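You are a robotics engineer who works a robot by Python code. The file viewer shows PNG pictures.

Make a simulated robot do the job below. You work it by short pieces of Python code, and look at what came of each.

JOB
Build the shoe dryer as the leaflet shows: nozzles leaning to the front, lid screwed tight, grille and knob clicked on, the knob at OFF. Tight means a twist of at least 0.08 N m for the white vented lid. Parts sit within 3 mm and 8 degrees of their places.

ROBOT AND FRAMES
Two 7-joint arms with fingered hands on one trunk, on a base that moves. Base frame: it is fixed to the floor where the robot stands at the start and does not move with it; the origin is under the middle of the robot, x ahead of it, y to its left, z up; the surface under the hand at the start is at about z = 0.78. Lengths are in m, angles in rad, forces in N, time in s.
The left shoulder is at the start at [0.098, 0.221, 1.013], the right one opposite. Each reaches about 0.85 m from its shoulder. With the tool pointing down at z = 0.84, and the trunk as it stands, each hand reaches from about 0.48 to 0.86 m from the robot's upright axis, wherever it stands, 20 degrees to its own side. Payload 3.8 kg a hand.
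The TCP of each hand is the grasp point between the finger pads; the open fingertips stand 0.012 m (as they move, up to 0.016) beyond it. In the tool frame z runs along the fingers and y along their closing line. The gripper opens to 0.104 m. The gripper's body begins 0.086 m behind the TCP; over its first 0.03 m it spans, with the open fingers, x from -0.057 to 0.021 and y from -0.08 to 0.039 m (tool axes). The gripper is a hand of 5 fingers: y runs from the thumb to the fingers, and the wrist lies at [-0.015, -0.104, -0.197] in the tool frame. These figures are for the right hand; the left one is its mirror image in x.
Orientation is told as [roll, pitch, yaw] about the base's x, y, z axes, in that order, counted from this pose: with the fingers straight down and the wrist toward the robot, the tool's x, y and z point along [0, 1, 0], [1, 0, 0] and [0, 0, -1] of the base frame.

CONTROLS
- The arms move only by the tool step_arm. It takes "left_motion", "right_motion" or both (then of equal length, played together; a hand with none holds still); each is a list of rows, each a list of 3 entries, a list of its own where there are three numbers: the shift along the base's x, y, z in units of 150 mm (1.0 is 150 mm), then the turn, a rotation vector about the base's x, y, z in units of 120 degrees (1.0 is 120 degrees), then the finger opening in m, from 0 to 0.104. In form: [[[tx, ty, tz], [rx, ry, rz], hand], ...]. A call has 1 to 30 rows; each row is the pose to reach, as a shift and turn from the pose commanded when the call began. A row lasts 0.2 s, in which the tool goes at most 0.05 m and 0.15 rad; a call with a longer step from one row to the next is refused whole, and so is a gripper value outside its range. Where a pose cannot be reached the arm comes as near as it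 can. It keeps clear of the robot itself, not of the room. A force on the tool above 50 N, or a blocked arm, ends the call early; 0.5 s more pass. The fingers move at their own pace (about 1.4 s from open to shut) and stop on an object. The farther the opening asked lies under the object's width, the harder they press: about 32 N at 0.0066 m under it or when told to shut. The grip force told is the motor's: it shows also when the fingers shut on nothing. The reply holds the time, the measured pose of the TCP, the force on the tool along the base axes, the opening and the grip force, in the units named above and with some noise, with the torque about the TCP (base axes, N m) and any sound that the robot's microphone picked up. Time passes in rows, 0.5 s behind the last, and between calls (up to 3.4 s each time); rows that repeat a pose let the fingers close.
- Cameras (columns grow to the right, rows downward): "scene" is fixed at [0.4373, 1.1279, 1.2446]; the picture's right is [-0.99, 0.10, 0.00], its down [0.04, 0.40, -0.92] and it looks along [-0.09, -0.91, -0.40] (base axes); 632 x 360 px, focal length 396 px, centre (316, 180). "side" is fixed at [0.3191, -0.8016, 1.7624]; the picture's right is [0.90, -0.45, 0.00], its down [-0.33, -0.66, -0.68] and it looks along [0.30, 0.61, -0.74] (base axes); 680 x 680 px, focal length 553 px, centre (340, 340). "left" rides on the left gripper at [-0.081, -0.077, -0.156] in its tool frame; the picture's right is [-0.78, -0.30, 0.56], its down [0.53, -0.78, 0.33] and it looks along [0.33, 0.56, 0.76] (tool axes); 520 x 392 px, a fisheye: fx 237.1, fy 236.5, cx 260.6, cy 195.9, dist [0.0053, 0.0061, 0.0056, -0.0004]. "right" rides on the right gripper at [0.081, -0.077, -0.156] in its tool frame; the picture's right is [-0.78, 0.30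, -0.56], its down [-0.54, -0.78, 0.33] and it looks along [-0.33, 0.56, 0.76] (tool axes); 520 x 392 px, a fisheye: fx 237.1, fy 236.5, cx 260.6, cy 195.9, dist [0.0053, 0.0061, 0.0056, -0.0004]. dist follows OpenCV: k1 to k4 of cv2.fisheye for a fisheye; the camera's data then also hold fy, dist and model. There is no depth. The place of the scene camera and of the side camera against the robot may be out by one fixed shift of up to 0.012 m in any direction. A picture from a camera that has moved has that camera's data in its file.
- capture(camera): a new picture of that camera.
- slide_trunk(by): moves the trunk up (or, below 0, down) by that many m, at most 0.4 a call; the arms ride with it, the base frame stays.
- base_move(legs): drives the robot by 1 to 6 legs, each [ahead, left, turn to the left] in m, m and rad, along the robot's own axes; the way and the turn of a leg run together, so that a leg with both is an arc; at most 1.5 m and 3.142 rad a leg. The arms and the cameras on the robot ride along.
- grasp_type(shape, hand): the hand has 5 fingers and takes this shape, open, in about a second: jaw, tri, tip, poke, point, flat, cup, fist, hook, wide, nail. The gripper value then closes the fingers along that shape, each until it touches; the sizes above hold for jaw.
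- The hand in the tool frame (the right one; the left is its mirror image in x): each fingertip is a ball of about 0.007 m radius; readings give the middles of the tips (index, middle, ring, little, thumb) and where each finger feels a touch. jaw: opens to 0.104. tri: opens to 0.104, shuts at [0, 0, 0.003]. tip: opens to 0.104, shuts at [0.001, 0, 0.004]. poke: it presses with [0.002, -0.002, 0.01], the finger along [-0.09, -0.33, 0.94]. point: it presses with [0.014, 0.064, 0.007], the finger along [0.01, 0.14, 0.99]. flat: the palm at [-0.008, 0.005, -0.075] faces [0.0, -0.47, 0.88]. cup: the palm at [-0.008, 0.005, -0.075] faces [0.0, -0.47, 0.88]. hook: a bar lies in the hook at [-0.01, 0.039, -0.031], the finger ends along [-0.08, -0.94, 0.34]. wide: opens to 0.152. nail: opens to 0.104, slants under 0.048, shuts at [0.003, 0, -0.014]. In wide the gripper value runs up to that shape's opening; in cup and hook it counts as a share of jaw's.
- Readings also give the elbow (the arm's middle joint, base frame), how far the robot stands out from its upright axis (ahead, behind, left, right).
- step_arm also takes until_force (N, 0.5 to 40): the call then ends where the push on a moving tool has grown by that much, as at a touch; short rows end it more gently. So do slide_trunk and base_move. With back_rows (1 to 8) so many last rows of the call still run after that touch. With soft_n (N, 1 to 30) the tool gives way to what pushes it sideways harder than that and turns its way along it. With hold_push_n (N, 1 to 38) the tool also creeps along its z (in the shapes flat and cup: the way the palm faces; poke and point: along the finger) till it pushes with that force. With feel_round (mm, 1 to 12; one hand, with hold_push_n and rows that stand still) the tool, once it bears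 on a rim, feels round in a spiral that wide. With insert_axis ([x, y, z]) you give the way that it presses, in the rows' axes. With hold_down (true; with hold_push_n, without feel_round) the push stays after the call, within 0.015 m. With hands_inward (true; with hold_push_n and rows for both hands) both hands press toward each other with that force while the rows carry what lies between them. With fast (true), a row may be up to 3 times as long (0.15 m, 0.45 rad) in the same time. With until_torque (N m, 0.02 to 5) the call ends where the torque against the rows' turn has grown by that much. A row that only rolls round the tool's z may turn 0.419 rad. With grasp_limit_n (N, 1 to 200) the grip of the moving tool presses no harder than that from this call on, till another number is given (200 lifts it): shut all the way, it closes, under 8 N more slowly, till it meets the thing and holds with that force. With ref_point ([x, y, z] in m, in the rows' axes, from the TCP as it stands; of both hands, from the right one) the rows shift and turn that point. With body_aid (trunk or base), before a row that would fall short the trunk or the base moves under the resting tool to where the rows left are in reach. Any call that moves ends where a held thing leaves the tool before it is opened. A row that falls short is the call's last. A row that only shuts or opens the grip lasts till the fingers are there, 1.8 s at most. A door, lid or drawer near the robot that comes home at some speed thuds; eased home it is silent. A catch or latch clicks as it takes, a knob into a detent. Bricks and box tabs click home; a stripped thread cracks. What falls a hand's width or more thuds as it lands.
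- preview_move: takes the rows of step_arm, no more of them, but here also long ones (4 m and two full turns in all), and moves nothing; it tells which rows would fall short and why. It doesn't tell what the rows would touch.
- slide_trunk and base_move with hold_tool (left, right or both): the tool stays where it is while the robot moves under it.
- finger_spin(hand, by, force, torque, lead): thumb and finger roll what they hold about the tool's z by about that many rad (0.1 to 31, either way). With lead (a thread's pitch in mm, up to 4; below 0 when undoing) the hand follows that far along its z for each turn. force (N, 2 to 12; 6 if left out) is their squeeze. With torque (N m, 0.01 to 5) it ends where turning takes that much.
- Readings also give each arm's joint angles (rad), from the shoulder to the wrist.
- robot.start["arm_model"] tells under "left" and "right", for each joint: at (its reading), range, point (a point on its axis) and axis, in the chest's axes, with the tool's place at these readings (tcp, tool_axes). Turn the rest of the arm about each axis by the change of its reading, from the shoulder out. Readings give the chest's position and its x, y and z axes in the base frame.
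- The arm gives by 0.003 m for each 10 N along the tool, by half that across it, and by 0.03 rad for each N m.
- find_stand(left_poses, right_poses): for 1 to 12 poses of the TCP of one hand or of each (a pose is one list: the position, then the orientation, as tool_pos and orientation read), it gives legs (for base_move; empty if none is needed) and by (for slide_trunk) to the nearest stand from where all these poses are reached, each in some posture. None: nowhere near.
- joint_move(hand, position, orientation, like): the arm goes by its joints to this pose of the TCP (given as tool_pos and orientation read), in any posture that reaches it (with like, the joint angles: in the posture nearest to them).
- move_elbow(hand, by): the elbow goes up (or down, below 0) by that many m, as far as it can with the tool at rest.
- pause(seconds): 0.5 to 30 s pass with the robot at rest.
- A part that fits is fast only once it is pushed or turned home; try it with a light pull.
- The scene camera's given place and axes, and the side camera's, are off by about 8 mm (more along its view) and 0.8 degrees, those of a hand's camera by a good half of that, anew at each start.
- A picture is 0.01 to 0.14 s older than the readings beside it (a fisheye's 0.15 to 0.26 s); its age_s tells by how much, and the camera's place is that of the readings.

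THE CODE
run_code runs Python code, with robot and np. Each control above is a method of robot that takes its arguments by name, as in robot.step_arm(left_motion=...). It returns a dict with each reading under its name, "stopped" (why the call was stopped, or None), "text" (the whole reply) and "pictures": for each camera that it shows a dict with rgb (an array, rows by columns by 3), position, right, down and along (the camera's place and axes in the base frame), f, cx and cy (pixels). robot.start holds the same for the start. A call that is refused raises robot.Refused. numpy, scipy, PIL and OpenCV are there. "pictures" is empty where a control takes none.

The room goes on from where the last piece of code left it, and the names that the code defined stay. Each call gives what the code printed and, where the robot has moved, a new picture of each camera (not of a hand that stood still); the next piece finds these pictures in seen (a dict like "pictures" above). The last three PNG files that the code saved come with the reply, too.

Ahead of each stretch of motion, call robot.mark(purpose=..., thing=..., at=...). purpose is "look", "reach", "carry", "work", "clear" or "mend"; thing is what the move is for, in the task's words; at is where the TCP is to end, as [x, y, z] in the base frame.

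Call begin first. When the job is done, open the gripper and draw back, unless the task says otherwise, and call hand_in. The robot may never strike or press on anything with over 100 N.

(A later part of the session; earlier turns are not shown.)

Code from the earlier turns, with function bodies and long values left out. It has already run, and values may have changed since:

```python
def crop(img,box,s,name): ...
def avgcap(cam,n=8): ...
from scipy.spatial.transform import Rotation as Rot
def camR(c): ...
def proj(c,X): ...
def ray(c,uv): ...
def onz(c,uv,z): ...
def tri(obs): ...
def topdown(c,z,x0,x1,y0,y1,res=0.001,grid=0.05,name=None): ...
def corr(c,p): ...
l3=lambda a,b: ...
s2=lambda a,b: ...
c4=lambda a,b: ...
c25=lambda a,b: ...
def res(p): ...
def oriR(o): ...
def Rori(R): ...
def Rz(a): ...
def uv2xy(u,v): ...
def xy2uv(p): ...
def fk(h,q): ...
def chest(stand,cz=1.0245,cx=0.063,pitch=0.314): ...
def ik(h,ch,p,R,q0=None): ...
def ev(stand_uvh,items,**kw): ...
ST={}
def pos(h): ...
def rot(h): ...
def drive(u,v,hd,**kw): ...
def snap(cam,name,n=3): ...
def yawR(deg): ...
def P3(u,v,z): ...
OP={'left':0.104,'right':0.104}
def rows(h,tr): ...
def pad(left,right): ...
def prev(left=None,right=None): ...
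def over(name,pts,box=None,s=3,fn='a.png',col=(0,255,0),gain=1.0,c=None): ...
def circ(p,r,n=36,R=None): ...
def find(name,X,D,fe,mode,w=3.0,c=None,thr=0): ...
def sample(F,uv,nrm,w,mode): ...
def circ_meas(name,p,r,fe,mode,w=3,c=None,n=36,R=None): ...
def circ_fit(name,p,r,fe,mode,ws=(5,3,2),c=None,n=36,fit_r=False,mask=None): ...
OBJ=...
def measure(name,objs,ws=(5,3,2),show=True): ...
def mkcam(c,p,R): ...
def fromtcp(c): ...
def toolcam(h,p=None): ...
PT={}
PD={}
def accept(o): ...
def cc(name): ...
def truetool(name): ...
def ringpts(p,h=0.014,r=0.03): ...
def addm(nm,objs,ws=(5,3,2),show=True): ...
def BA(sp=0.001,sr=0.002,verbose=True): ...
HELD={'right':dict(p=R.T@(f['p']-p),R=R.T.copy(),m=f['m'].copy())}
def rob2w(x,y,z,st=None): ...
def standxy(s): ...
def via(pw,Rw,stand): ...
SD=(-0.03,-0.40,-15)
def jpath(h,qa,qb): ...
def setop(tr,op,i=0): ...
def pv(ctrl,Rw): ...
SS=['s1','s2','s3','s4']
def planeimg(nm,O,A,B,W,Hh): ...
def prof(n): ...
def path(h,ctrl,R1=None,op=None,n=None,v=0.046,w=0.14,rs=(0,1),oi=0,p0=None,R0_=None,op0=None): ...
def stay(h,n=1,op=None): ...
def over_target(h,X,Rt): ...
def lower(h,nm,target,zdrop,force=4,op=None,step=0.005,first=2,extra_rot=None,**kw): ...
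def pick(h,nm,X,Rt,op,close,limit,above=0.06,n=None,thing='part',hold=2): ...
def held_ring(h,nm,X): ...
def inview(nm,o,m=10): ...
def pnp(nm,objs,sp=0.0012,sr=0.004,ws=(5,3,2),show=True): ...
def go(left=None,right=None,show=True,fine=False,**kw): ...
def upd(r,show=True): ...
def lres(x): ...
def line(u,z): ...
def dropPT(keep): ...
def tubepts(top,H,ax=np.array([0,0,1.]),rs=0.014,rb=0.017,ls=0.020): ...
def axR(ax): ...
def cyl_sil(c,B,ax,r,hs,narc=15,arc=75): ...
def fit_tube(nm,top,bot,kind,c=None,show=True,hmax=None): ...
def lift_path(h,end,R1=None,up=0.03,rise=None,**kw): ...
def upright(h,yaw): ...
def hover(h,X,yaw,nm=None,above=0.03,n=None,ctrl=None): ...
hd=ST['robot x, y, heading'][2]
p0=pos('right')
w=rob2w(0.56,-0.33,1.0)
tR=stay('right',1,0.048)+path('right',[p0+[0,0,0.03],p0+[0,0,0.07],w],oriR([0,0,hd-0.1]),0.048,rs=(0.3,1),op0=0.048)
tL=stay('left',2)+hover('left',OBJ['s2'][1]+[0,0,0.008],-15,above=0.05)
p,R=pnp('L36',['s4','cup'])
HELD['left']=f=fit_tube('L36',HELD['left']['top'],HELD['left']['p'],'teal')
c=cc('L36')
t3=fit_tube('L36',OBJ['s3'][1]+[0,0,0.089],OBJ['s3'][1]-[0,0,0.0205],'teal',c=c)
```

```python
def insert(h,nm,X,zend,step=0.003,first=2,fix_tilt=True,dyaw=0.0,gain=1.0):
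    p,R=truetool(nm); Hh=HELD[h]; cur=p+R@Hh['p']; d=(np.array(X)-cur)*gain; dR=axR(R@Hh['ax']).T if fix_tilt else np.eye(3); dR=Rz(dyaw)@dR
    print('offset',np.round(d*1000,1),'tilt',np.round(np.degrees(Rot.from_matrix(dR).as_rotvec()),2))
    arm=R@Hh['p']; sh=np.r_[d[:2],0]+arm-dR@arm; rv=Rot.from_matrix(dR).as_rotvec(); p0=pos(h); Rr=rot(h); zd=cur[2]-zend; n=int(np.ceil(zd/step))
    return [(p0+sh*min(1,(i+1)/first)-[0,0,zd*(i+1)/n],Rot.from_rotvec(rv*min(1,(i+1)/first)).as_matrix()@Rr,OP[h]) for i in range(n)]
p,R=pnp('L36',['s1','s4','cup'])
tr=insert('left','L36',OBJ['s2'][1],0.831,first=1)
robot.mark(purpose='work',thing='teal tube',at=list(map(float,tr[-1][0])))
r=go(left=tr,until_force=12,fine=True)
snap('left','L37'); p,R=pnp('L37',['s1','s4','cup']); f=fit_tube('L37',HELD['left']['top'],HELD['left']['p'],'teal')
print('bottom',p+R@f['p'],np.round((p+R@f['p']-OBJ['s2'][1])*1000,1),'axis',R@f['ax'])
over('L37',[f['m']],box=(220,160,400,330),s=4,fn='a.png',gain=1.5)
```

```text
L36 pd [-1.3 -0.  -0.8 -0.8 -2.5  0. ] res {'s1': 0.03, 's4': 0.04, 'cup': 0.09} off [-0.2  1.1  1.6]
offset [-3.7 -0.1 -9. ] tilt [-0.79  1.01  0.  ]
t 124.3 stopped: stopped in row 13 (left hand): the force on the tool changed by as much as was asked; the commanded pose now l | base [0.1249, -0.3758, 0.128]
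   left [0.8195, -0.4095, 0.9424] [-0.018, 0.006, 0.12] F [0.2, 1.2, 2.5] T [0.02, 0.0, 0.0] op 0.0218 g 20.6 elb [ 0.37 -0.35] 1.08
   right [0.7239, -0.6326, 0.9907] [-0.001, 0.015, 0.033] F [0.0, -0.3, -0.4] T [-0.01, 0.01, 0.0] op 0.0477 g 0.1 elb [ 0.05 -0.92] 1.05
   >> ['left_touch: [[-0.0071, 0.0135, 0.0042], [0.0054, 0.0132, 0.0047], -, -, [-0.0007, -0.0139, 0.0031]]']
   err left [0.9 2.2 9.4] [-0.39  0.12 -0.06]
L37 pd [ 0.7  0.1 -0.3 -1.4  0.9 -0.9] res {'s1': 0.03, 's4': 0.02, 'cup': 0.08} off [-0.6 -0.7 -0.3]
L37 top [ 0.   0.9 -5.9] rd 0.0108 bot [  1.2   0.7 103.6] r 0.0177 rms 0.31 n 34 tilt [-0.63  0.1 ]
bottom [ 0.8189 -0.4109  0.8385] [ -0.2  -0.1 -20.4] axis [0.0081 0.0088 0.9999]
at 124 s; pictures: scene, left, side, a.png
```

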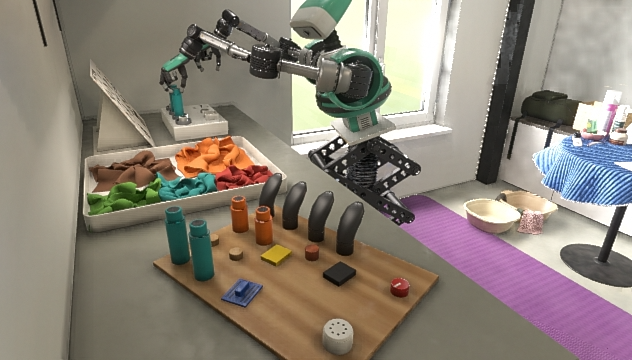

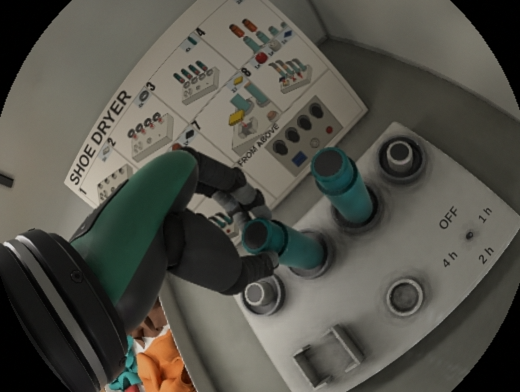

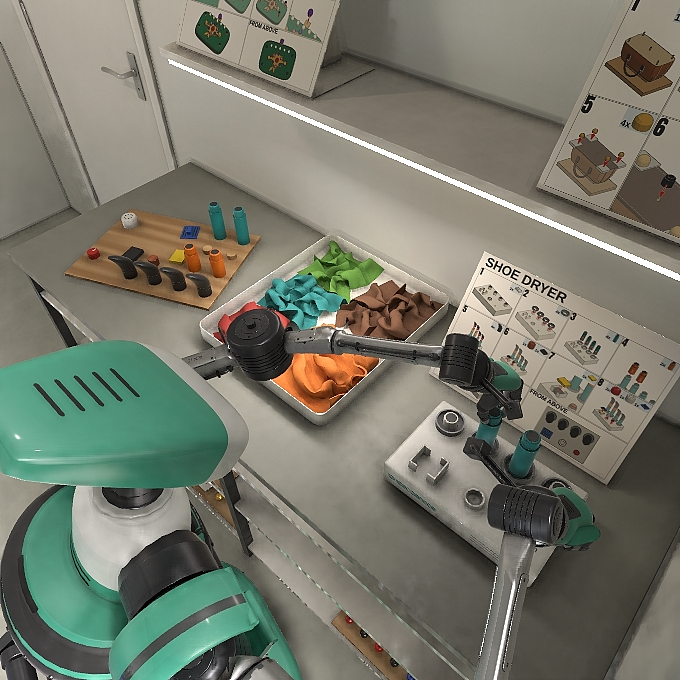

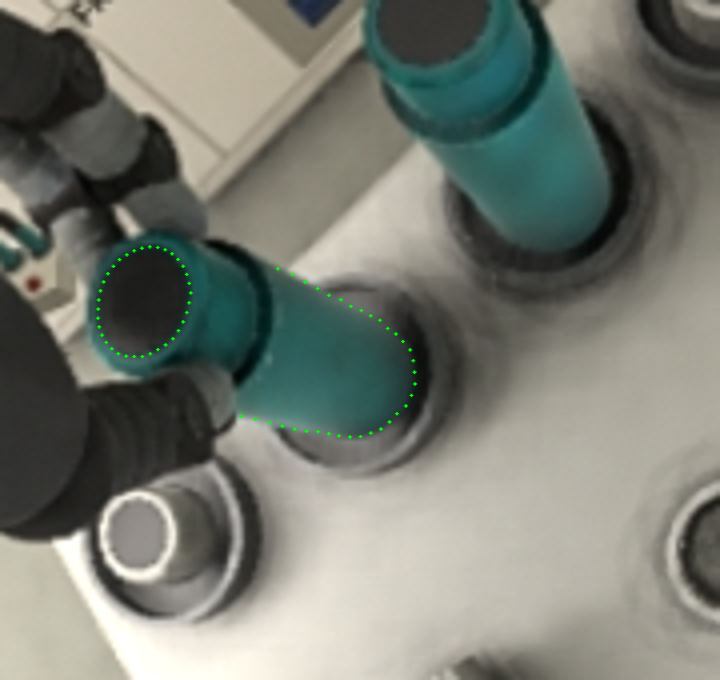

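```python
SP3=(-0.005,0.17,5)
def release_to(h,op,end,R1,op2=None,up=0.03,rise=0.07,rs=(0.3,1)):
    p0=pos(h); return stay(h,1,op)+path(h,[p0+[0,0,up],p0+[0,0,rise],end],R1,op if op2 is None else op2,rs=rs,op0=op,oi=0.5)
pw,Rw=via(np.r_[OBJ['tC'][1][:2],0.975],yawR(-10),SP3)
robot.mark(purpose='clear',thing='teal tube',at=list(map(float,pw)))
r=go(left=release_to('left',0.048,pw,Rw),show=False); print(pos('left'),r['stopped'])
snap('left','L38'); pnp('L38',['s1','s4','cup'])
for k in('s2','s3'): fit_tube('L38',OBJ[k][1]+[0,0,0.089],OBJ[k][1]-[0,0,0.0205],'teal',c=cc('L38')); print('   spigot',OBJ[k][1])
robot.mark(purpose='reach',thing='teal tube',at=list(map(float,OBJ['tC'][1])))
r=drive(*SP3)
snap('left','L39'); pnp('L39','pel oA oB tA tC'.split())
r=pick('left','L39',OBJ['tC'][1]-[0,0,0.006],yawR(-10),0.048,0.015,20,above=0.04,thing='teal tube')
snap('left','L40'); p,R=pnp('L40','pel oA oB tA'.split()); T0=OBJ['tC'][1]
HELD['left']=fit_tube('L40',R.T@(T0-p),R.T@(T0-[0,0,0.1095]-p),'teal')
```

```text
[ 0.8651 -0.2462  0.9733] None
L38 pd [ 9.9  0.7  8.8 -6.6 -2.5 10.8] res {'s1': 0.1, 's4': 0.17} off [  0.1  -3.1 -12.2]
L38 top [ 816.7 -406.   947.9] rd 0.0101 bot [ 816.8 -407.2  838.4] r 0.0168 rms 0.14 n 35 tilt [-0.07  0.64]
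   spigot [ 0.8191 -0.4108  0.8589]
code48:23: RuntimeWarning: invalid value encountered in sqrt
  def B(x): return np.r_[x[:2],top[2]+sg*np.sqrt(H**2-np.sum((x[:2]-top[:2])**2))]
L38 top [ 846.  -479.1  947.9] rd 0.0123 bot [ 841.5 -470.6  838.9] r 0.0166 rms 0.32 n 21 tilt [ 2.39 -4.44]
   spigot [ 0.8474 -0.4815  0.8589]
leg [-0.0283  0.5677] 0.3392664625997165 goal [-0.0677  0.156 ] 0.4672664625997165
t 131.2 stopped:  | base [-0.0733, 0.1637, 0.479]
   left [0.5752, 0.5372, 0.9727] [0.006, 0.003, 0.225] F [0.5, -0.6, 0.9] T [0.01, 0.0, -0.05] op 0.048 g 0.1 elb [0.35 0.45] 1.08
   right [0.5741, 0.1273, 0.9887] [0.002, 0.015, 0.386] F [0.1, 0.3, -0.4] T [0.02, 0.01, 0.04] op 0.0477 g 0.0 elb [ 0.25 -0.29] 1.05
L39 pd [-1.5  1.8 -0.  -2.8 -2.3  1.1] res {'oA': 0.15, 'oB': 0.15, 'tA': 0.05, 'tC': 0.09} off [-1.9  2.3  0.4]
t 133.7 stopped:  | base [-0.0732, 0.1636, 0.479]
   left [0.5871, 0.5232, 0.8935] [-0.001, 0.002, 0.206] F [0.17, 0.01, -0.08] T [0.01, -0.03, -0.01] op 0.0218 g 20.1 elb [0.35 0.46] 1.04
   right [0.5746, 0.1287, 0.989] [0.0, 0.015, 0.386] F [-0.08, 0.1, -0.21] T [0.02, 0.01, -0.02] op 0.0477 g 0.0 elb [ 0.25 -0.29] 1.05
   >> ['left_touch: [[-0.0066, 0.0136, 0.0043], [0.008, 0.0147, 0.0032], -, -, [-0.0011, -0.0131, 0.0021]]']
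   err left [-1.  1.  0.] [-0.08  0.1   0.03]
L40 pd [ 0.3  1.1  0.2 -0.1 -0.   1.1] res {'oA': 0.12, 'oB': 0.1, 'tA': 0.04} off [-0.9  0.3 -0.6]
L40 top [ 1.2  2.1 -7. ] rd 0.0106 bot [  1.3  -1.1 102.4] r 0.0177 rms 0.15 n 34 tilt [-0.02  1.68]
at 134 s; pictures: scene, right, left, side
```

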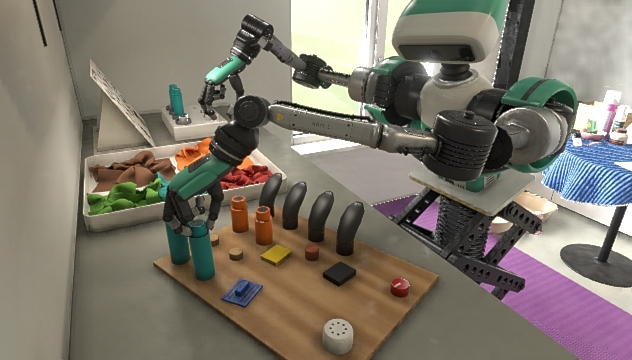

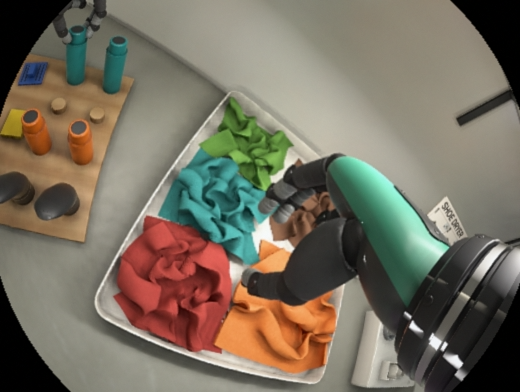

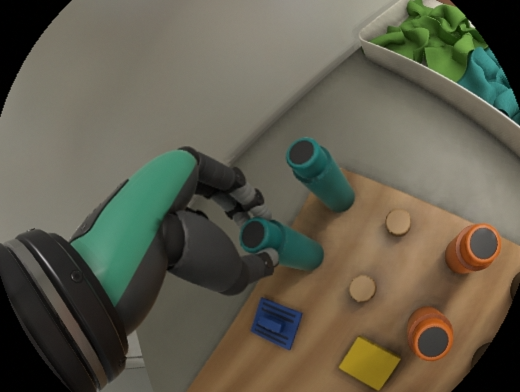

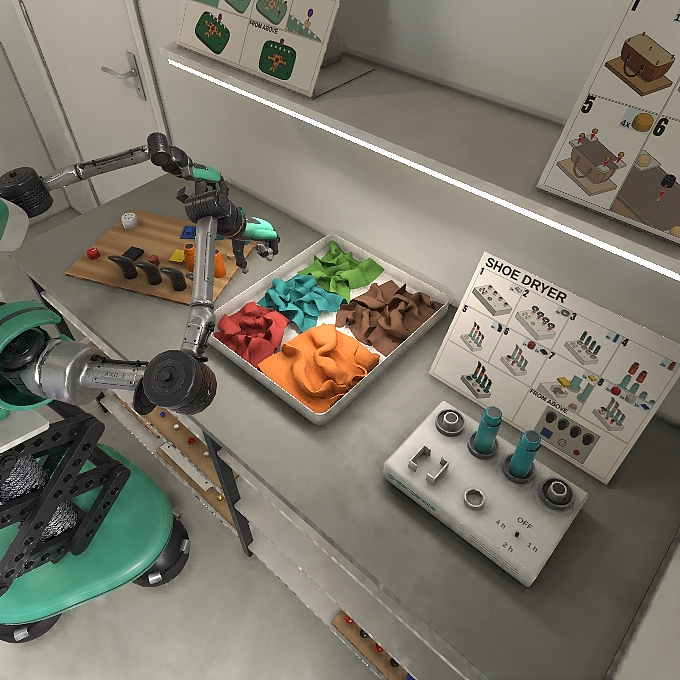

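```python
def forget(nm):
    PD.pop(nm,None)
    for k in [k for k in PT if k[0]==nm]: del PT[k]
forget('L38')
hd=ST['robot x, y, heading'][2]; w=rob2w(0.58,0.30,1.015)
tL=lift_path('left',w,oriR([0,0,hd-0.05]),rise=0.11,rs=(0.35,1))
g=OBJ['tA'][1]+[0,0,0.035]; tR=stay('right',5)+path('right',[g+[0,0,0.05],g],yawR(5),0.048)
r=prev(tL,tR)
if r['text'].startswith('every'):
    robot.mark(purpose='reach',thing='teal tube',at=list(map(float,g)))
    r=go(tL,tR)
    snap('right','R41'); pnp('R41','tA oA oB pel'.split())
    r=pick('right','R41',OBJ['tA'][1]-[0,0,0.006],yawR(5),0.048,0.015,20,above=0.02,thing='teal tube')
    snap('right','R42'); p,R=pnp('R42','pel oA oB'.split()); T0=OBJ['tA'][1]
    HELD['right']=fit_tube('R42',R.T@(T0-p),R.T@(T0-[0,0,0.1095]-p),'teal')
    snap('left','L42'); f=fit_tube('L42',HELD['left']['top'],HELD['left']['p'],'teal')
```

```text
preview 18 every row is in reach
left fingertips at the last pose, as now bent (base frame): [[0.324, 0.697, 1.01], [0.317, 0.713, 1.01], [0.287, 0.717, 1.076], [0.282, 0.726, 1.082], [0.288, 0.689, 1.012]]
right fingertips at the last pose, as now bent (base frame): [[0.663, 0.494, 0.931], [0.671, 0.478, 0.931], [0.644, 0.446, 0.99], [0.648, 0.436, 0.997], [0.611, 0.457, 0.932]]
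t 137.6 stopped:  | base [-0.0732, 0.1636, 0.479]
   left [0.3035, 0.697, 1.0133] [-0.001, -0.003, 0.423] F [-0.1, -0.3, 0.7] T [-0.03, 0.02, 0.01] op 0.0216 g 19.8 elb [0.18 0.68] 1.06
   right [0.6408, 0.4681, 0.9332] [-0.001, 0.003, 0.467] F [0.1, 0.1, -0.5] T [0.0, 0.01, 0.01] op 0.0477 g 0.1 elb [ 0.4 -0. ] 1.06
   >> ['left_touch: [[-0.006, 0.0146, 0.0045], [0.0088, 0.0136, 0.0041], -, -, [0.0002, -0.013, 0.0028]]']
   err left [ 0.2 -0.2 -1.7] [ 0.02 -0.18 -0.34]
   err right [ 1.9 -3.2 -1.7] [-0.13  0.13 -0.02]
R41 pd [-0.2 -0.7  0.1  1.7 -0.5  0.2] res {'tA': 0.02} off [0.4 1.  0. ]
t 140.2 stopped:  | base [-0.0732, 0.1636, 0.479]
   left [0.3036, 0.6971, 1.0133] [-0.001, -0.003, 0.423] F [0.14, 0.6, -0.4] T [0.0, -0.02, -0.01] op 0.0214 g 19.7 elb [0.18 0.68] 1.06
   right [0.6399, 0.471, 0.8934] [0.002, -0.008, 0.468] F [-0.2, 0.0, -0.01] T [0.01, 0.0, 0.03] op 0.0211 g 14.0 elb [ 0.4  -0.01] 1.04
   >> ['left_touch: [[-0.0059, 0.0136, 0.0033], [0.0075, 0.0137, 0.0027], -, -, [-0.0005, -0.013, 0.0016]]', 'right_touch: [[0.0062, 0.012, 0.0044], [-0.0066, 0.0123, 0.0032], -, -, [0.0002, -0.0141, 0.002]]']
   err right [ 1.3  0.7 -0.4] [ 0.31 -0.36  0.04]
Traceback (most recent call last):
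  File "code58", line 15, in <module>
    snap('right','R42'); p,R=pnp('R42','pel oA oB'.split()); T0=OBJ['tA'][1]
                             ~~~^^^^^^^^^^^^^^^^^^^^^^^^^^^
  File "code37", line 14, in pnp
    s=least_squares(f,np.zeros(6),x_scale=0.001,loss='soft_l1',f_scale=2); PD[nm]=s.x
  File "code37", line 13, in <lambda>
    f=lambda x:np.r_[((proj(corr(b,cp+x),X)-U)/np.hypot(S,0.1)).ravel(),x/np.array([sp]*3+[sr]*3)]
                       ~~~~^^^^^^^^^^^^^^^^
  File "code3", line 9, in proj
    X=np.asarray(X,float); d=(X-np.asarray(c['position']))@camR(c)
                              ~^~~~~~~~~~~~~~~~~~~~~~~~~~
ValueError: operands could not be broadcast together with shapes (0,) (3,)
at 140 s; pictures: scene, right, left, side
```

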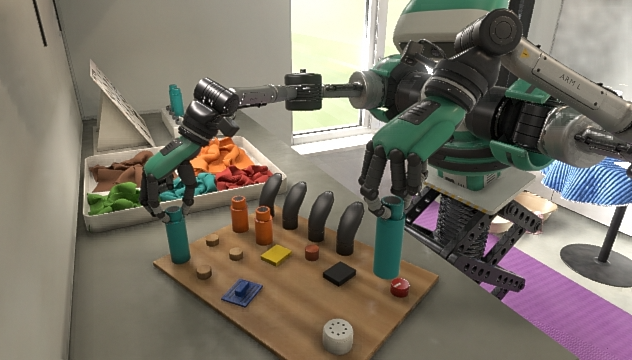

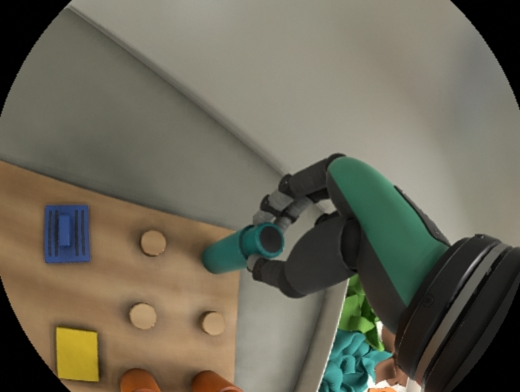

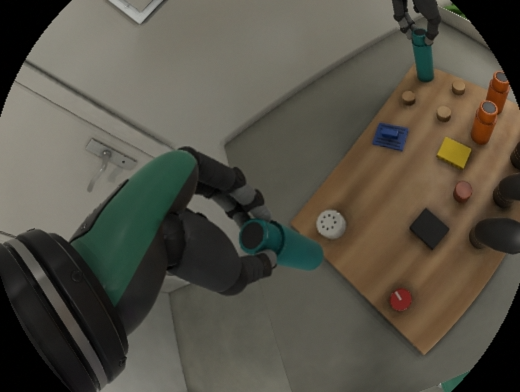

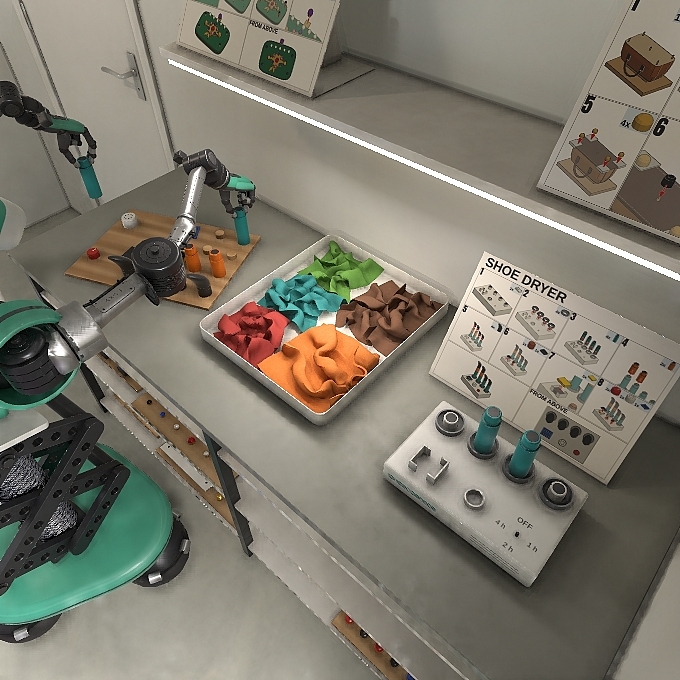

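```python
_pnp=pnp
def pnp(nm,objs,**kw):
    forget(nm)
    if not [o for o in objs if inview(nm,o)]: print(nm,'no landmarks'); return truetool(nm)
    return _pnp(nm,objs,**kw)
p,R=pnp('R42',[]); T0=OBJ['tA'][1]
HELD['right']=fit_tube('R42',R.T@(T0-p),R.T@(T0-[0,0,0.1095]-p),'teal')
snap('left','L42'); f=fit_tube('L42',HELD['left']['top'],HELD['left']['p'],'teal'); HELD['left']=f
pw,Rw=via(P3(0.49,-0.83,1.0),yawR(-12),SD)
tR=lift_path('right',pw,Rw,rise=0.12,rs=(0.3,1)); print(np.array([t[0] for t in tR])[::2])
robot.mark(purpose='carry',thing='teal tube',at=list(map(float,OBJ['s4'][1]+[0,0,0.08])))
r=go(right=stay('right',1)+tR)
def sweep(stand,pts,n=12):
    a=np.array(ST['robot x, y, heading']); b=standxy(stand); dth=b[2]-a[2]; d=Rz(-a[2])@np.r_[b[:2]-a[:2],0]; l=Rz(-dth/2)@d*((dth/2)/np.sin(dth/2) if abs(dth)>1e-6 else 1); out=[]
    for t in np.linspace(0,1,n):
        th=dth*t; k=t*(np.sin(th/2)/(th/2) if abs(th)>1e-9 else 1); o=np.r_[a[:2],0]+Rz(a[2]+th/2)@l*k
        out.append(np.concatenate([xy2uv(o+Rz(th)@(np.array(p)-np.r_[a[:2],0])) for p in pts]))
    return np.array(out)
print(np.round(sweep(SD,[pos('left'),pos('right')]),3))
```

```text
R42 no landmarks
R42 top [-0.6  0.6 -6.5] rd 0.0107 bot [ -1.9  -1.9 103. ] r 0.0176 rms 0.12 n 34 tilt [0.66 1.28]
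L42 top [ 2.2  1.7 -7. ] rd 0.0106 bot [  1.6  -0.7 102.5] r 0.0176 rms 0.17 n 34 tilt [0.29 1.26]
[[0.6399 0.471  0.9018]
 [0.6399 0.471  0.969 ]
 [0.629  0.3951 0.9996]
 [0.6167 0.3088 1.0031]
 [0.6067 0.2392 1.0018]
 [0.6018 0.205  1.0004]
 [0.6007 0.1972 1.    ]]
t 143.6 stopped:  | base [-0.0732, 0.1636, 0.479]
   left [0.3035, 0.6969, 1.0134] [-0.001, -0.003, 0.423] F [0.1, -0.2, -0.7] T [-0.02, 0.0, 0.01] op 0.0214 g 20.6 elb [0.18 0.68] 1.06
   right [0.6009, 0.1965, 0.999] [-0.002, 0.004, 0.533] F [-0.2, 0.1, -1.0] T [-0.03, 0.02, -0.01] op 0.0186 g 13.2 elb [ 0.3  -0.25] 1.06
   >> ['left_touch: [[-0.0058, 0.0128, 0.0025], [0.0075, 0.0143, 0.0032], -, -, [-0.0003, -0.0137, 0.0027]]', 'right_touch: [[0.006, 0.0123, 0.0044], [-0.0068, 0.0122, 0.0041], -, -, [0.0006, -0.0154, 0.0025]]']
   err right [ 0.2 -0.7 -1. ] [-0.22  0.14  0.09]
[[ 0.54   0.535  0.631 -0.04 ]
 [ 0.558  0.464  0.63  -0.114]
 [ 0.574  0.393  0.627 -0.187]
 [ 0.587  0.321  0.621 -0.26 ]
 [ 0.598  0.249  0.613 -0.333]
 [ 0.607  0.176  0.602 -0.406]
 [ 0.613  0.104  0.589 -0.478]
 [ 0.617  0.031  0.574 -0.55 ]
 [ 0.618 -0.042  0.556 -0.621]
 [ 0.617 -0.115  0.536 -0.692]
 [ 0.614 -0.188  0.514 -0.762]
 [ 0.608 -0.261  0.49  -0.831]]
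at 144 s; pictures: scene, right, side
```

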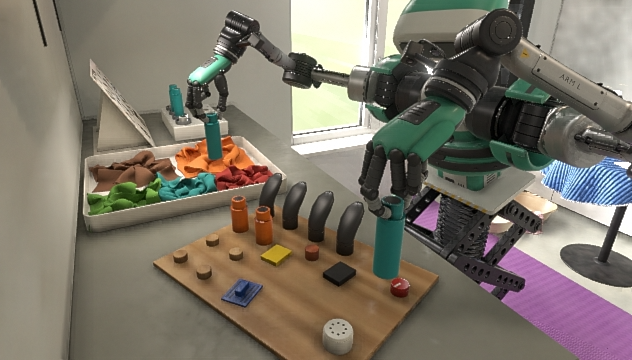

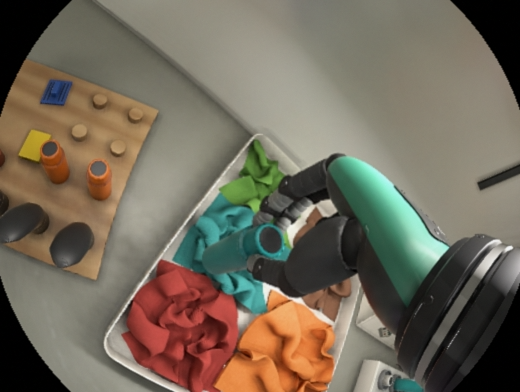

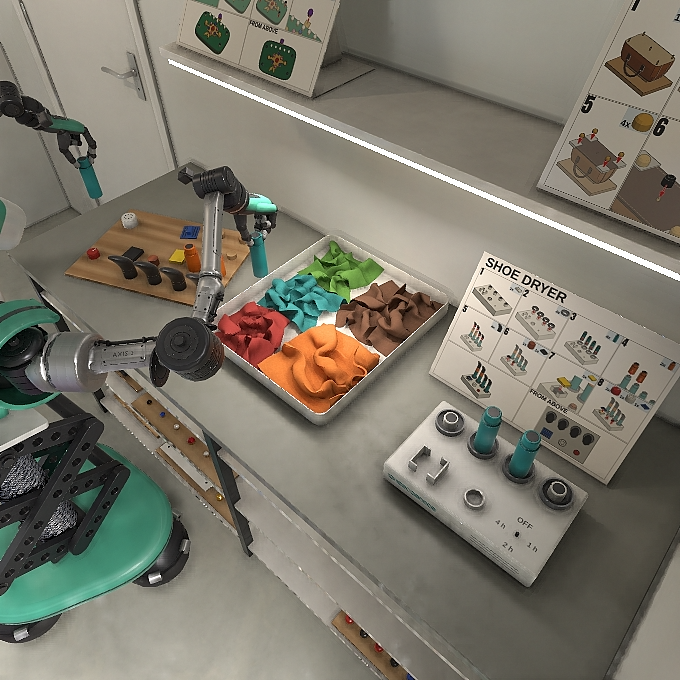

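```python
r=drive(*SD)
snap('right','R43'); p,R=pnp('R43',['s1','s4','cup']); HELD['right']=fit_tube('R43',HELD['right']['top'],HELD['right']['p'],'teal')
for k in('s2','s3'):
    f=fit_tube('R43',OBJ[k][1]+[0,0,0.089],OBJ[k][1]-[0,0,0.0205],'teal',c=cc('R43')); OBJ['T'+k[1]]=['teal',f['top']]
tR=hover('right',OBJ['s4'][1]+[0,0,0.007],-12,above=0.035)
robot.mark(purpose='carry',thing='teal tube',at=list(map(float,tR[-1][0])))
r=go(right=tR)
snap('right','R44'); p,R=pnp('R44',['s1','cup','T2','T3']); HELD['right']=f=fit_tube('R44',HELD['right']['top'],HELD['right']['p'],'teal')
print('bottom - spigot',np.round((p+R@f['p']-OBJ['s4'][1])*1000,1),'axis',R@f['ax'])
over('R44',[f['m']]+[circ(OBJ[k][1],0.0105)[0] for k in SS+['T2','T3']],box=(10,130,320,380),s=4,fn='a.png',gain=1.3)
```

```text
leg [ 0.0246 -0.5822] -0.3607993877991494 goal [ 0.1205 -0.3826] 0.1182006122008506
t 147.4 stopped:  | base [0.1151, -0.3827, 0.098]
   left [0.6637, -0.0255, 1.0147] [-0.003, -0.005, 0.044] F [-0.1, 0.3, 0.0] T [0.02, -0.01, 0.01] op 0.0214 g 19.8 elb [ 0.32 -0.  ] 1.06
   right [0.7566, -0.6001, 0.9993] [0.0, 0.003, 0.152] F [0.4, -1.0, -0.7] T [0.01, 0.0, 0.0] op 0.0193 g 14.0 elb [ 0.09 -0.91] 1.05
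   >> ['left_touch: [[-0.0061, 0.0129, 0.0026], [0.0083, 0.0127, 0.0033], -, -, [0.0001, -0.0138, 0.0035]]', 'right_touch: [[0.0068, 0.0118, 0.0036], [-0.0074, 0.012, 0.0032], -, -, [0.0001, -0.0139, 0.0026]]']
R43 pd [-0.2  0.  -0.9  0.4 -2.5  0. ] res {'s1': 0.04, 's4': 0.03, 'cup': 0.01} off [-0.8  0.7  0.3]
R43 top [-0.1  0.2 -6.5] rd 0.0108 bot [ -2.4  -2.6 103. ] r 0.0178 rms 0.13 n 34 tilt [1.23 1.45]
R43 top [ 819.2 -410.5  947.9] rd 0.0103 bot [ 819.3 -410.1  838.4] r 0.0175 rms 0.19 n 35 tilt [-0.03 -0.2 ]
R43 top [ 847.7 -481.9  947.9] rd 0.0104 bot [ 847.5 -481.6  838.4] r 0.0176 rms 0.17 n 35 tilt [ 0.12 -0.16]
t 148.8 stopped:  | base [0.1151, -0.3825, 0.098]
   left [0.6648, -0.0238, 1.0136] [-0.003, -0.005, 0.044] F [0.3, 0.0, -1.2] T [-0.01, 0.02, 0.02] op 0.0214 g 20.6 elb [0.32 0.  ] 1.06
   right [0.8731, -0.5518, 0.9679] [0.022, -0.023, 0.166] F [0.2, -0.3, -0.1] T [-0.01, -0.01, -0.02] op 0.0186 g 12.8 elb [ 0.19 -0.86] 1.05
   >> ['left_touch: [[-0.0055, 0.0135, 0.0029], [0.0079, 0.0127, 0.0026], -, -, [0.0003, -0.0143, 0.0033]]', 'right_touch: [[0.0059, 0.0115, 0.0048], [-0.0069, 0.0117, 0.0041], -, -, [-0.0004, -0.0141, 0.0032]]']
   err right [-2.5  0.2 -1.1] [ 0.01  0.14 -0.24]
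R44 pd [ 0.9 -1.5  1.2 -4.2 -2.7 -3. ] res {'s1': 0.19, 'cup': 0.23, 'T2': 0.31, 'T3': 0.08} off [ 1.4 -0.2 -0.3]
R44 top [-0.3  0.3 -6.5] rd 0.0107 bot [ -1.9  -2.5 103. ] r 0.0180 rms 0.14 n 34 tilt [0.84 1.47]
bottom - spigot [-2.   0.4  5.7] axis [ 0.0093 -0.005   0.9999]
at 149 s; pictures: scene, right, left, side, a.png
```

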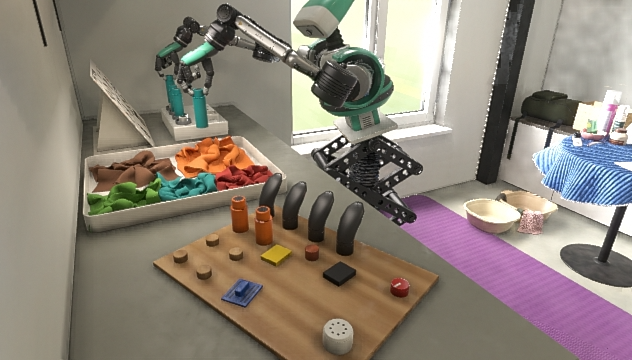

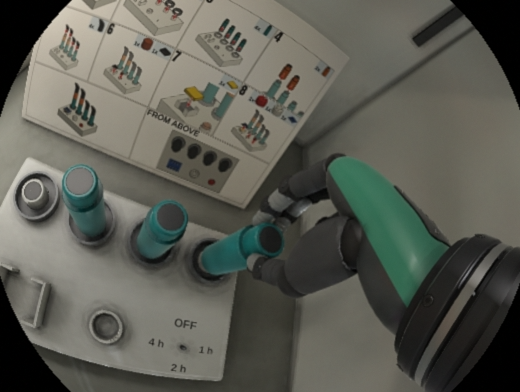

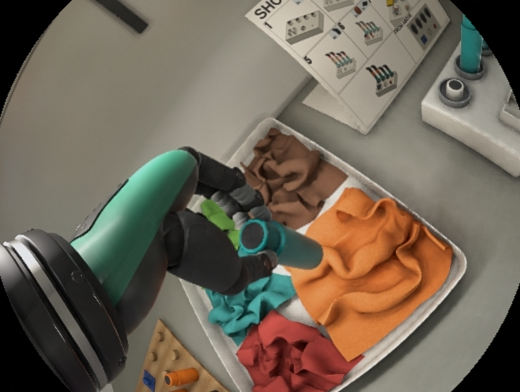

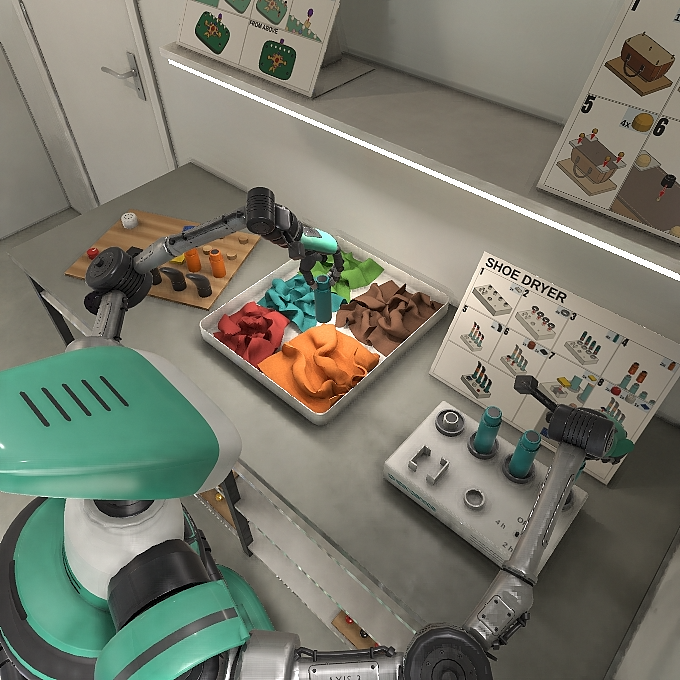

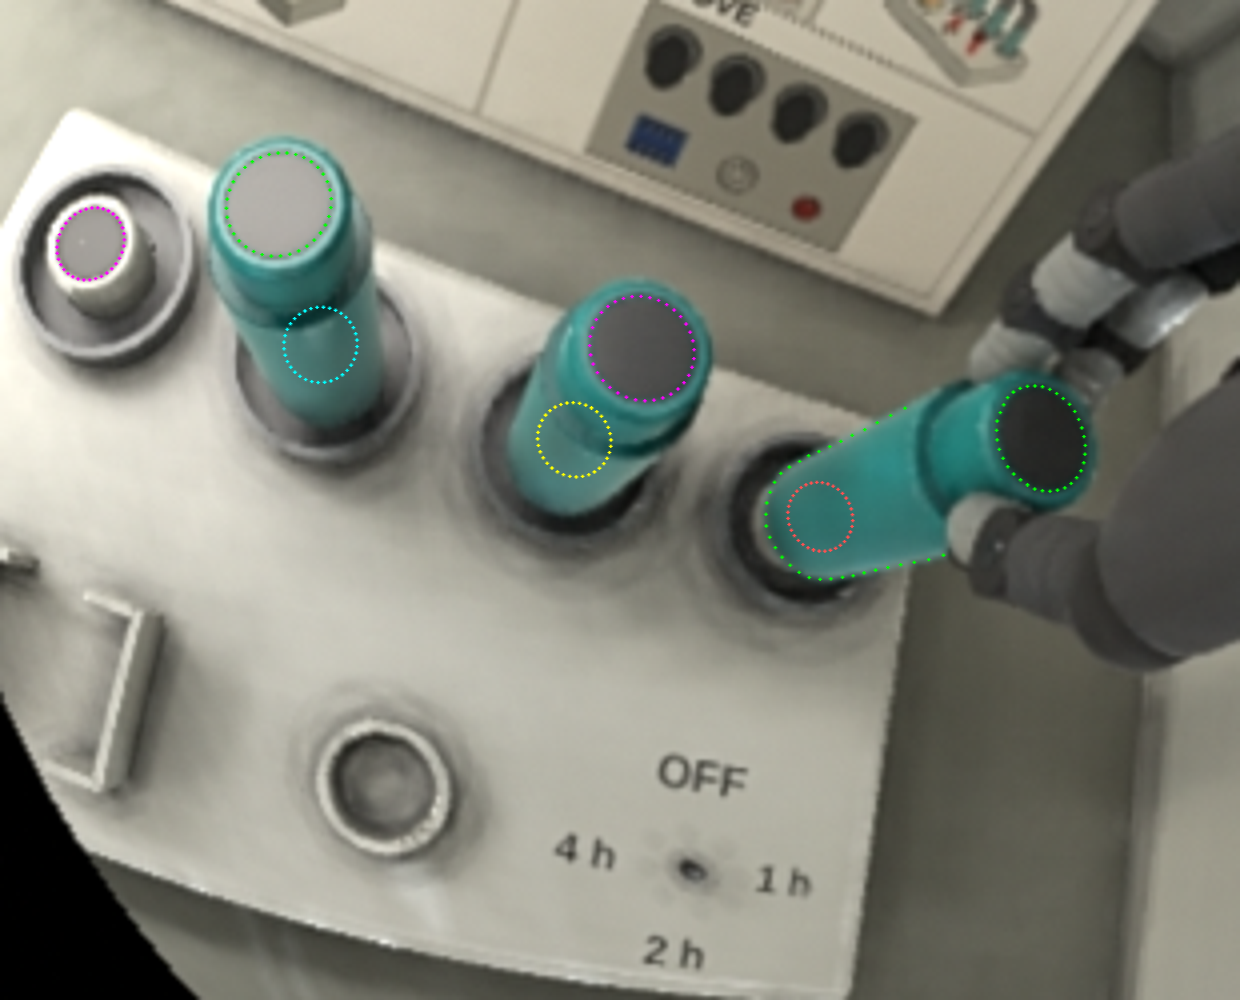

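```python
tr=insert('right','R44',OBJ['s4'][1],0.831,first=1,fix_tilt=False,gain=0.75)
robot.mark(purpose='work',thing='teal tube',at=list(map(float,tr[-1][0])))
r=go(right=tr,until_force=12,fine=True)
snap('right','R45'); p,R=pnp('R45',['s1','cup','T2','T3']); f=fit_tube('R45',HELD['right']['top'],HELD['right']['p'],'teal'); b=p+R@f['p']
print('bottom',b,np.round((b-OBJ['s4'][1])*1000,1),'axis',R@f['ax'])
if b[2]<0.8402:
    hd=ST['robot x, y, heading'][2]
    tR=release_to('right',0.048,rob2w(0.58,-0.31,1.0),oriR([0,0,hd-0.1]))
    tL=stay('left',1)+hover('left',OBJ['s1'][1]+[0,0,0.007],-12,above=0.05)
    r=prev(tL,tR)
    robot.mark(purpose='carry',thing='teal tube',at=list(map(float,tL[-1][0])))
    r=go(tL,tR)
    snap('left','L46'); p,R=pnp('L46',['T2','T3','cup']); HELD['left']=f=fit_tube('L46',HELD['left']['top'],HELD['left']['p'],'teal')
    print('bottom - spigot',np.round((p+R@f['p']-OBJ['s1'][1])*1000,1),'axis',R@f['ax'])
    over('L46',[f['m']]+[circ(OBJ[k][1],0.0105)[0] for k in ['s1','T2','T3']],box=(200,60,500,350),s=3.5,fn='a.png',gain=1.3)
```

```text
offset [ 1.5 -0.3 -4.2] tilt [0. 0. 0.]
t 151.5 stopped:  | base [0.1151, -0.3825, 0.098]
   left [0.6636, -0.0241, 1.0148] [-0.003, -0.007, 0.044] F [-0.6, 0.9, 0.6] T [0.04, 0.01, 0.0] op 0.0214 g 20.4 elb [0.32 0.  ] 1.06
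   right [0.8757, -0.5505, 0.9408] [0.024, -0.031, 0.166] F [0.7, -2.2, 9.3] T [-0.01, 0.03, 0.03] op 0.0203 g 19.5 elb [ 0.18 -0.86] 1.04
   >> ['left_touch: [[-0.0064, 0.0127, 0.0027], [0.0077, 0.0128, 0.0028], -, -, [0.0001, -0.014, 0.0028]]', 'right_touch: [[0.0068, 0.0116, 0.0041], [-0.0071, 0.0124, 0.0038], -, -, [-0.0003, -0.0141, 0.0031]]']
   err right [1.1 1.6 6.5] [ 0.19 -0.43  0.  ]
R45 pd [ 1.2  0.1  1.2 -1.7 -4.7  1.2] res {'s1': 0.14, 'cup': 0.06, 'T2': 0.24, 'T3': 0.05} off [ 0.6 -0.7 -0.8]
R45 top [-0.9  0.9 -6.5] rd 0.0108 bot [ -3.4  -2.7 103. ] r 0.0180 rms 0.19 n 34 tilt [1.3  1.92]
bottom [ 0.8764 -0.5518  0.8369] [  0.8   0.4 -22. ] axis [ 0.0067 -0.004   1.    ]
preview 14 every row is in reach
left fingertips at the last pose, as now bent (base frame): [[0.809, -0.349, 0.965], [0.806, -0.332, 0.965], [0.781, -0.32, 1.033], [0.778, -0.309, 1.038], [0.773, -0.346, 0.965]]
right fingertips at the last pose, as now bent (base frame): [[0.738, -0.626, 0.99], [0.739, -0.644, 0.991], [0.72, -0.66, 1.06], [0.719, -0.672, 1.064], [0.704, -0.635, 0.992]]
t 156.9 stopped:  | base [0.1151, -0.3824, 0.098]
   left [0.7901, -0.3434, 0.9659] [0.007, -0.018, 0.17] F [0.3, -0.1, -0.8] T [0.0, -0.01, 0.01] op 0.0219 g 19.7 elb [ 0.4  -0.27] 1.08
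   right [0.7224, -0.6361, 0.9948] [-0.002, 0.011, 0.001] F [-0.6, -0.4, 0.2] T [-0.01, 0.0, 0.01] op 0.0481 g 0.1 elb [ 0.05 -0.92] 1.05
   >> ['left_touch: [[-0.0059, 0.0132, 0.0035], [0.0081, 0.0137, 0.003], -, -, [-0.0002, -0.014, 0.0023]]']
   err left [ 0.6 -0.9 -2.6] [ 0.07  0.25 -0.03]
   err right [-0.2 -1.8 -5.2] [-0.11  0.63  0.17]
L46 pd [-1.8 -0.3 -0.9 -0.1 -0.  -0.2] res {'T2': 0.1, 'T3': 0.03, 'cup': 0.11} off [0.1 0.9 1.8]
L46 top [ 2.4  1.5 -7. ] rd 0.0106 bot [  1.1  -0.2 102.5] r 0.0176 rms 0.14 n 34 tilt [0.66 0.92]
bottom - spigot [ 0.8 -0.3  6.2] axis [-0.0028  0.0042  1.    ]
at 157 s; pictures: scene, right, left, side, a.png
```

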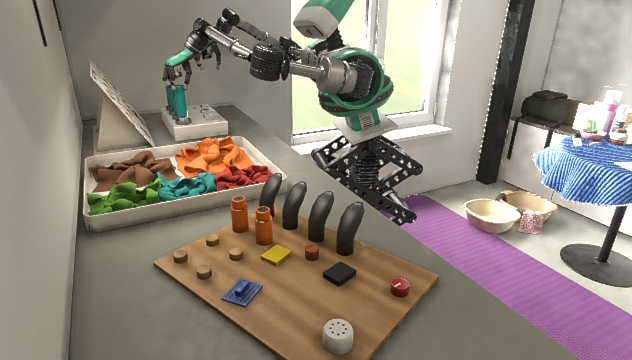

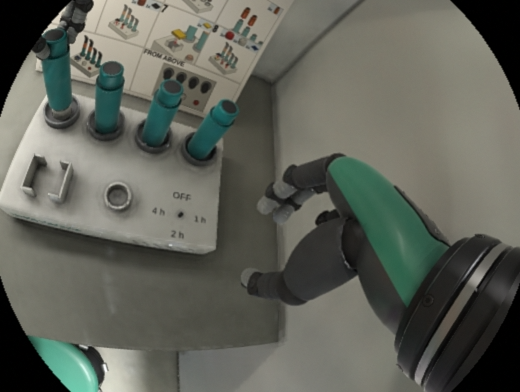

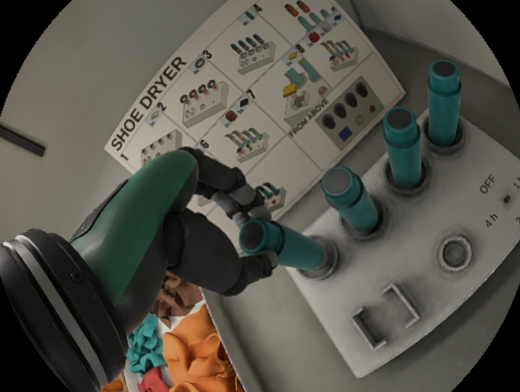

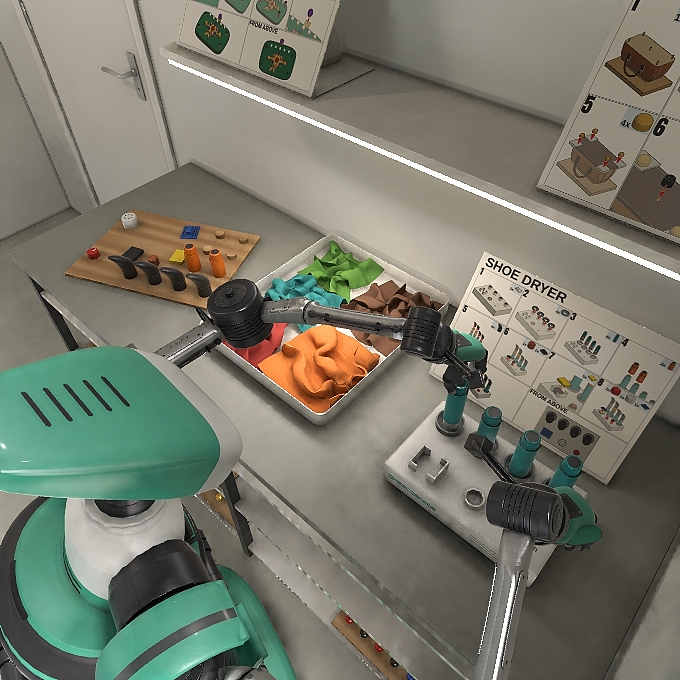

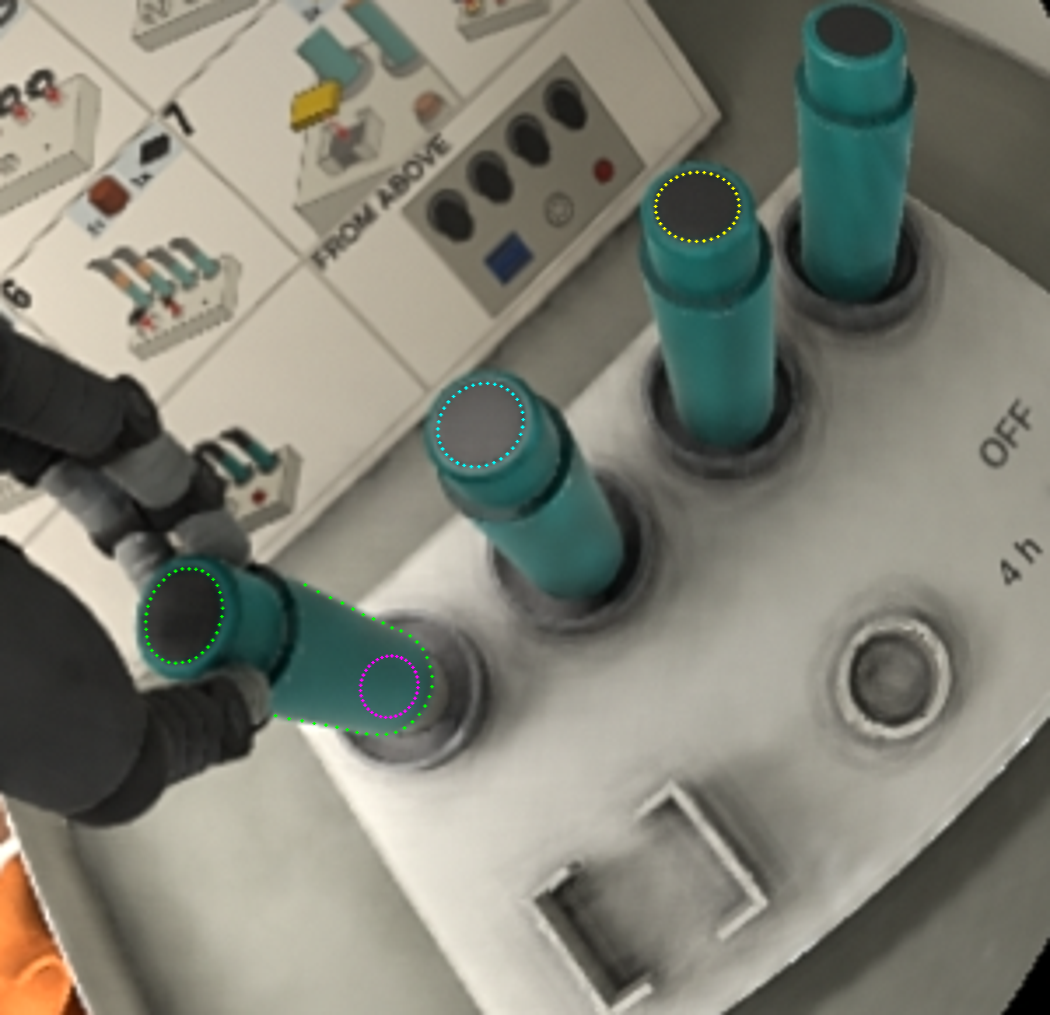

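```python
tr=insert('left','L46',OBJ['s1'][1],0.831,first=1,fix_tilt=False)
robot.mark(purpose='work',thing='teal tube',at=list(map(float,tr[-1][0])))
r=go(left=tr,until_force=10,fine=True)
snap('left','L47'); p,R=pnp('L47',['cup','T2','T3']); f=fit_tube('L47',HELD['left']['top'],HELD['left']['p'],'teal'); b=p+R@f['p']
print('bottom',b,np.round((b-OBJ['s1'][1])*1000,1),'axis',R@f['ax'])
SP4=(-0.04,0.0,8)
if b[2]<0.8402:
    pw,Rw=via(np.r_[OBJ['oB'][1][:2],0.975],yawR(5),SP4)
    robot.mark(purpose='clear',thing='teal tube',at=list(map(float,pw)))
    r=go(left=release_to('left',0.048,pw,Rw),show=False); print(pos('left'),r['stopped'])
    snap('left','L48'); snap('right','R48'); snap('side','S48')
    OBJ['T1']=['teal',OBJ['s1'][1]+[0,0,0.089]]; OBJ['T4']=['teal',OBJ['s4'][1]+[0,0,0.089]]
    TT=['T1','T2','T3','T4']
    pnp('R48',TT+['cup']); pnp('L48',TT+['cup']); addm('S48',['T1'],ws=(3,2))
    print(np.round(sweep(SP4,[pos('left'),pos('right')]),3))
```

```text
offset [-0.8  0.3 -6.2] tilt [0. 0. 0.]
t 159.8 stopped: stopped in row 12 (left hand): the force on the tool changed by as much as was asked; the commanded pose now l | base [0.1151, -0.3824, 0.098]
   left [0.7889, -0.3432, 0.9415] [0.002, -0.026, 0.171] F [-0.6, 0.1, 2.4] T [-0.02, 0.04, -0.02] op 0.0219 g 19.6 elb [ 0.4  -0.27] 1.08
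   right [0.722, -0.6361, 0.995] [-0.002, 0.011, 0.001] F [-0.2, -1.0, -0.2] T [-0.01, -0.04, -0.01] op 0.0481 g 0.1 elb [ 0.05 -0.92] 1.05
   >> ['left_touch: [[-0.006, 0.0126, 0.0029], [0.0086, 0.0132, 0.0028], -, -, [-0.0001, -0.0146, 0.0015]]']
   err left [-0.4 -0.1  9.9] [-0.2  -0.5   0.05]
L47 pd [ 0.2 -0.5  0.9  1.7 -1.6  1. ] res {'cup': 0.06, 'T2': 0.04, 'T3': 0.04} off [ 1.2  0.1 -0.4]
L47 top [ 2.4  1.6 -7. ] rd 0.0106 bot [  2.7  -1.  102.5] r 0.0176 rms 0.22 n 34 tilt [-0.11  1.36]
bottom [ 0.7914 -0.3398  0.8387] [  0.7   0.3 -20.3] axis [-0.0032 -0.0059  1.    ]
[ 0.7644 -0.1975  0.9758] None
R48 pd [-0.1 -0.2 -0.1  2.1 -2.5  1.9] res {'T1': 0.13, 'T2': 0.17, 'T3': 0.1, 'T4': 0.33, 'cup': 0.26} off [ 0.3  0.8 -0.1]
L48 pd [ 0.2 -0.2  0.7 -1.6 -1.7 -1.5] res {'T1': 0.09, 'T2': 0.11, 'T3': 0.01} off [ 0.3  0.3 -0.5]
S48 T1 [-0.9 -0.4] r 0.0100 rms 0.06 frac 1.00
[[ 0.637 -0.467  0.435 -0.859]
 [ 0.645 -0.405  0.459 -0.804]
 [ 0.652 -0.343  0.48  -0.749]
 [ 0.655 -0.281  0.5   -0.694]
 [ 0.657 -0.219  0.517 -0.637]
 [ 0.656 -0.157  0.532 -0.58 ]
 [ 0.653 -0.095  0.546 -0.522]
 [ 0.647 -0.033  0.556 -0.464]
 [ 0.639  0.029  0.565 -0.405]
 [ 0.629  0.091  0.571 -0.346]
 [ 0.616  0.151  0.575 -0.287]
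 [ 0.601  0.212  0.577 -0.228]]
at 163 s; pictures: scene, left, side
```

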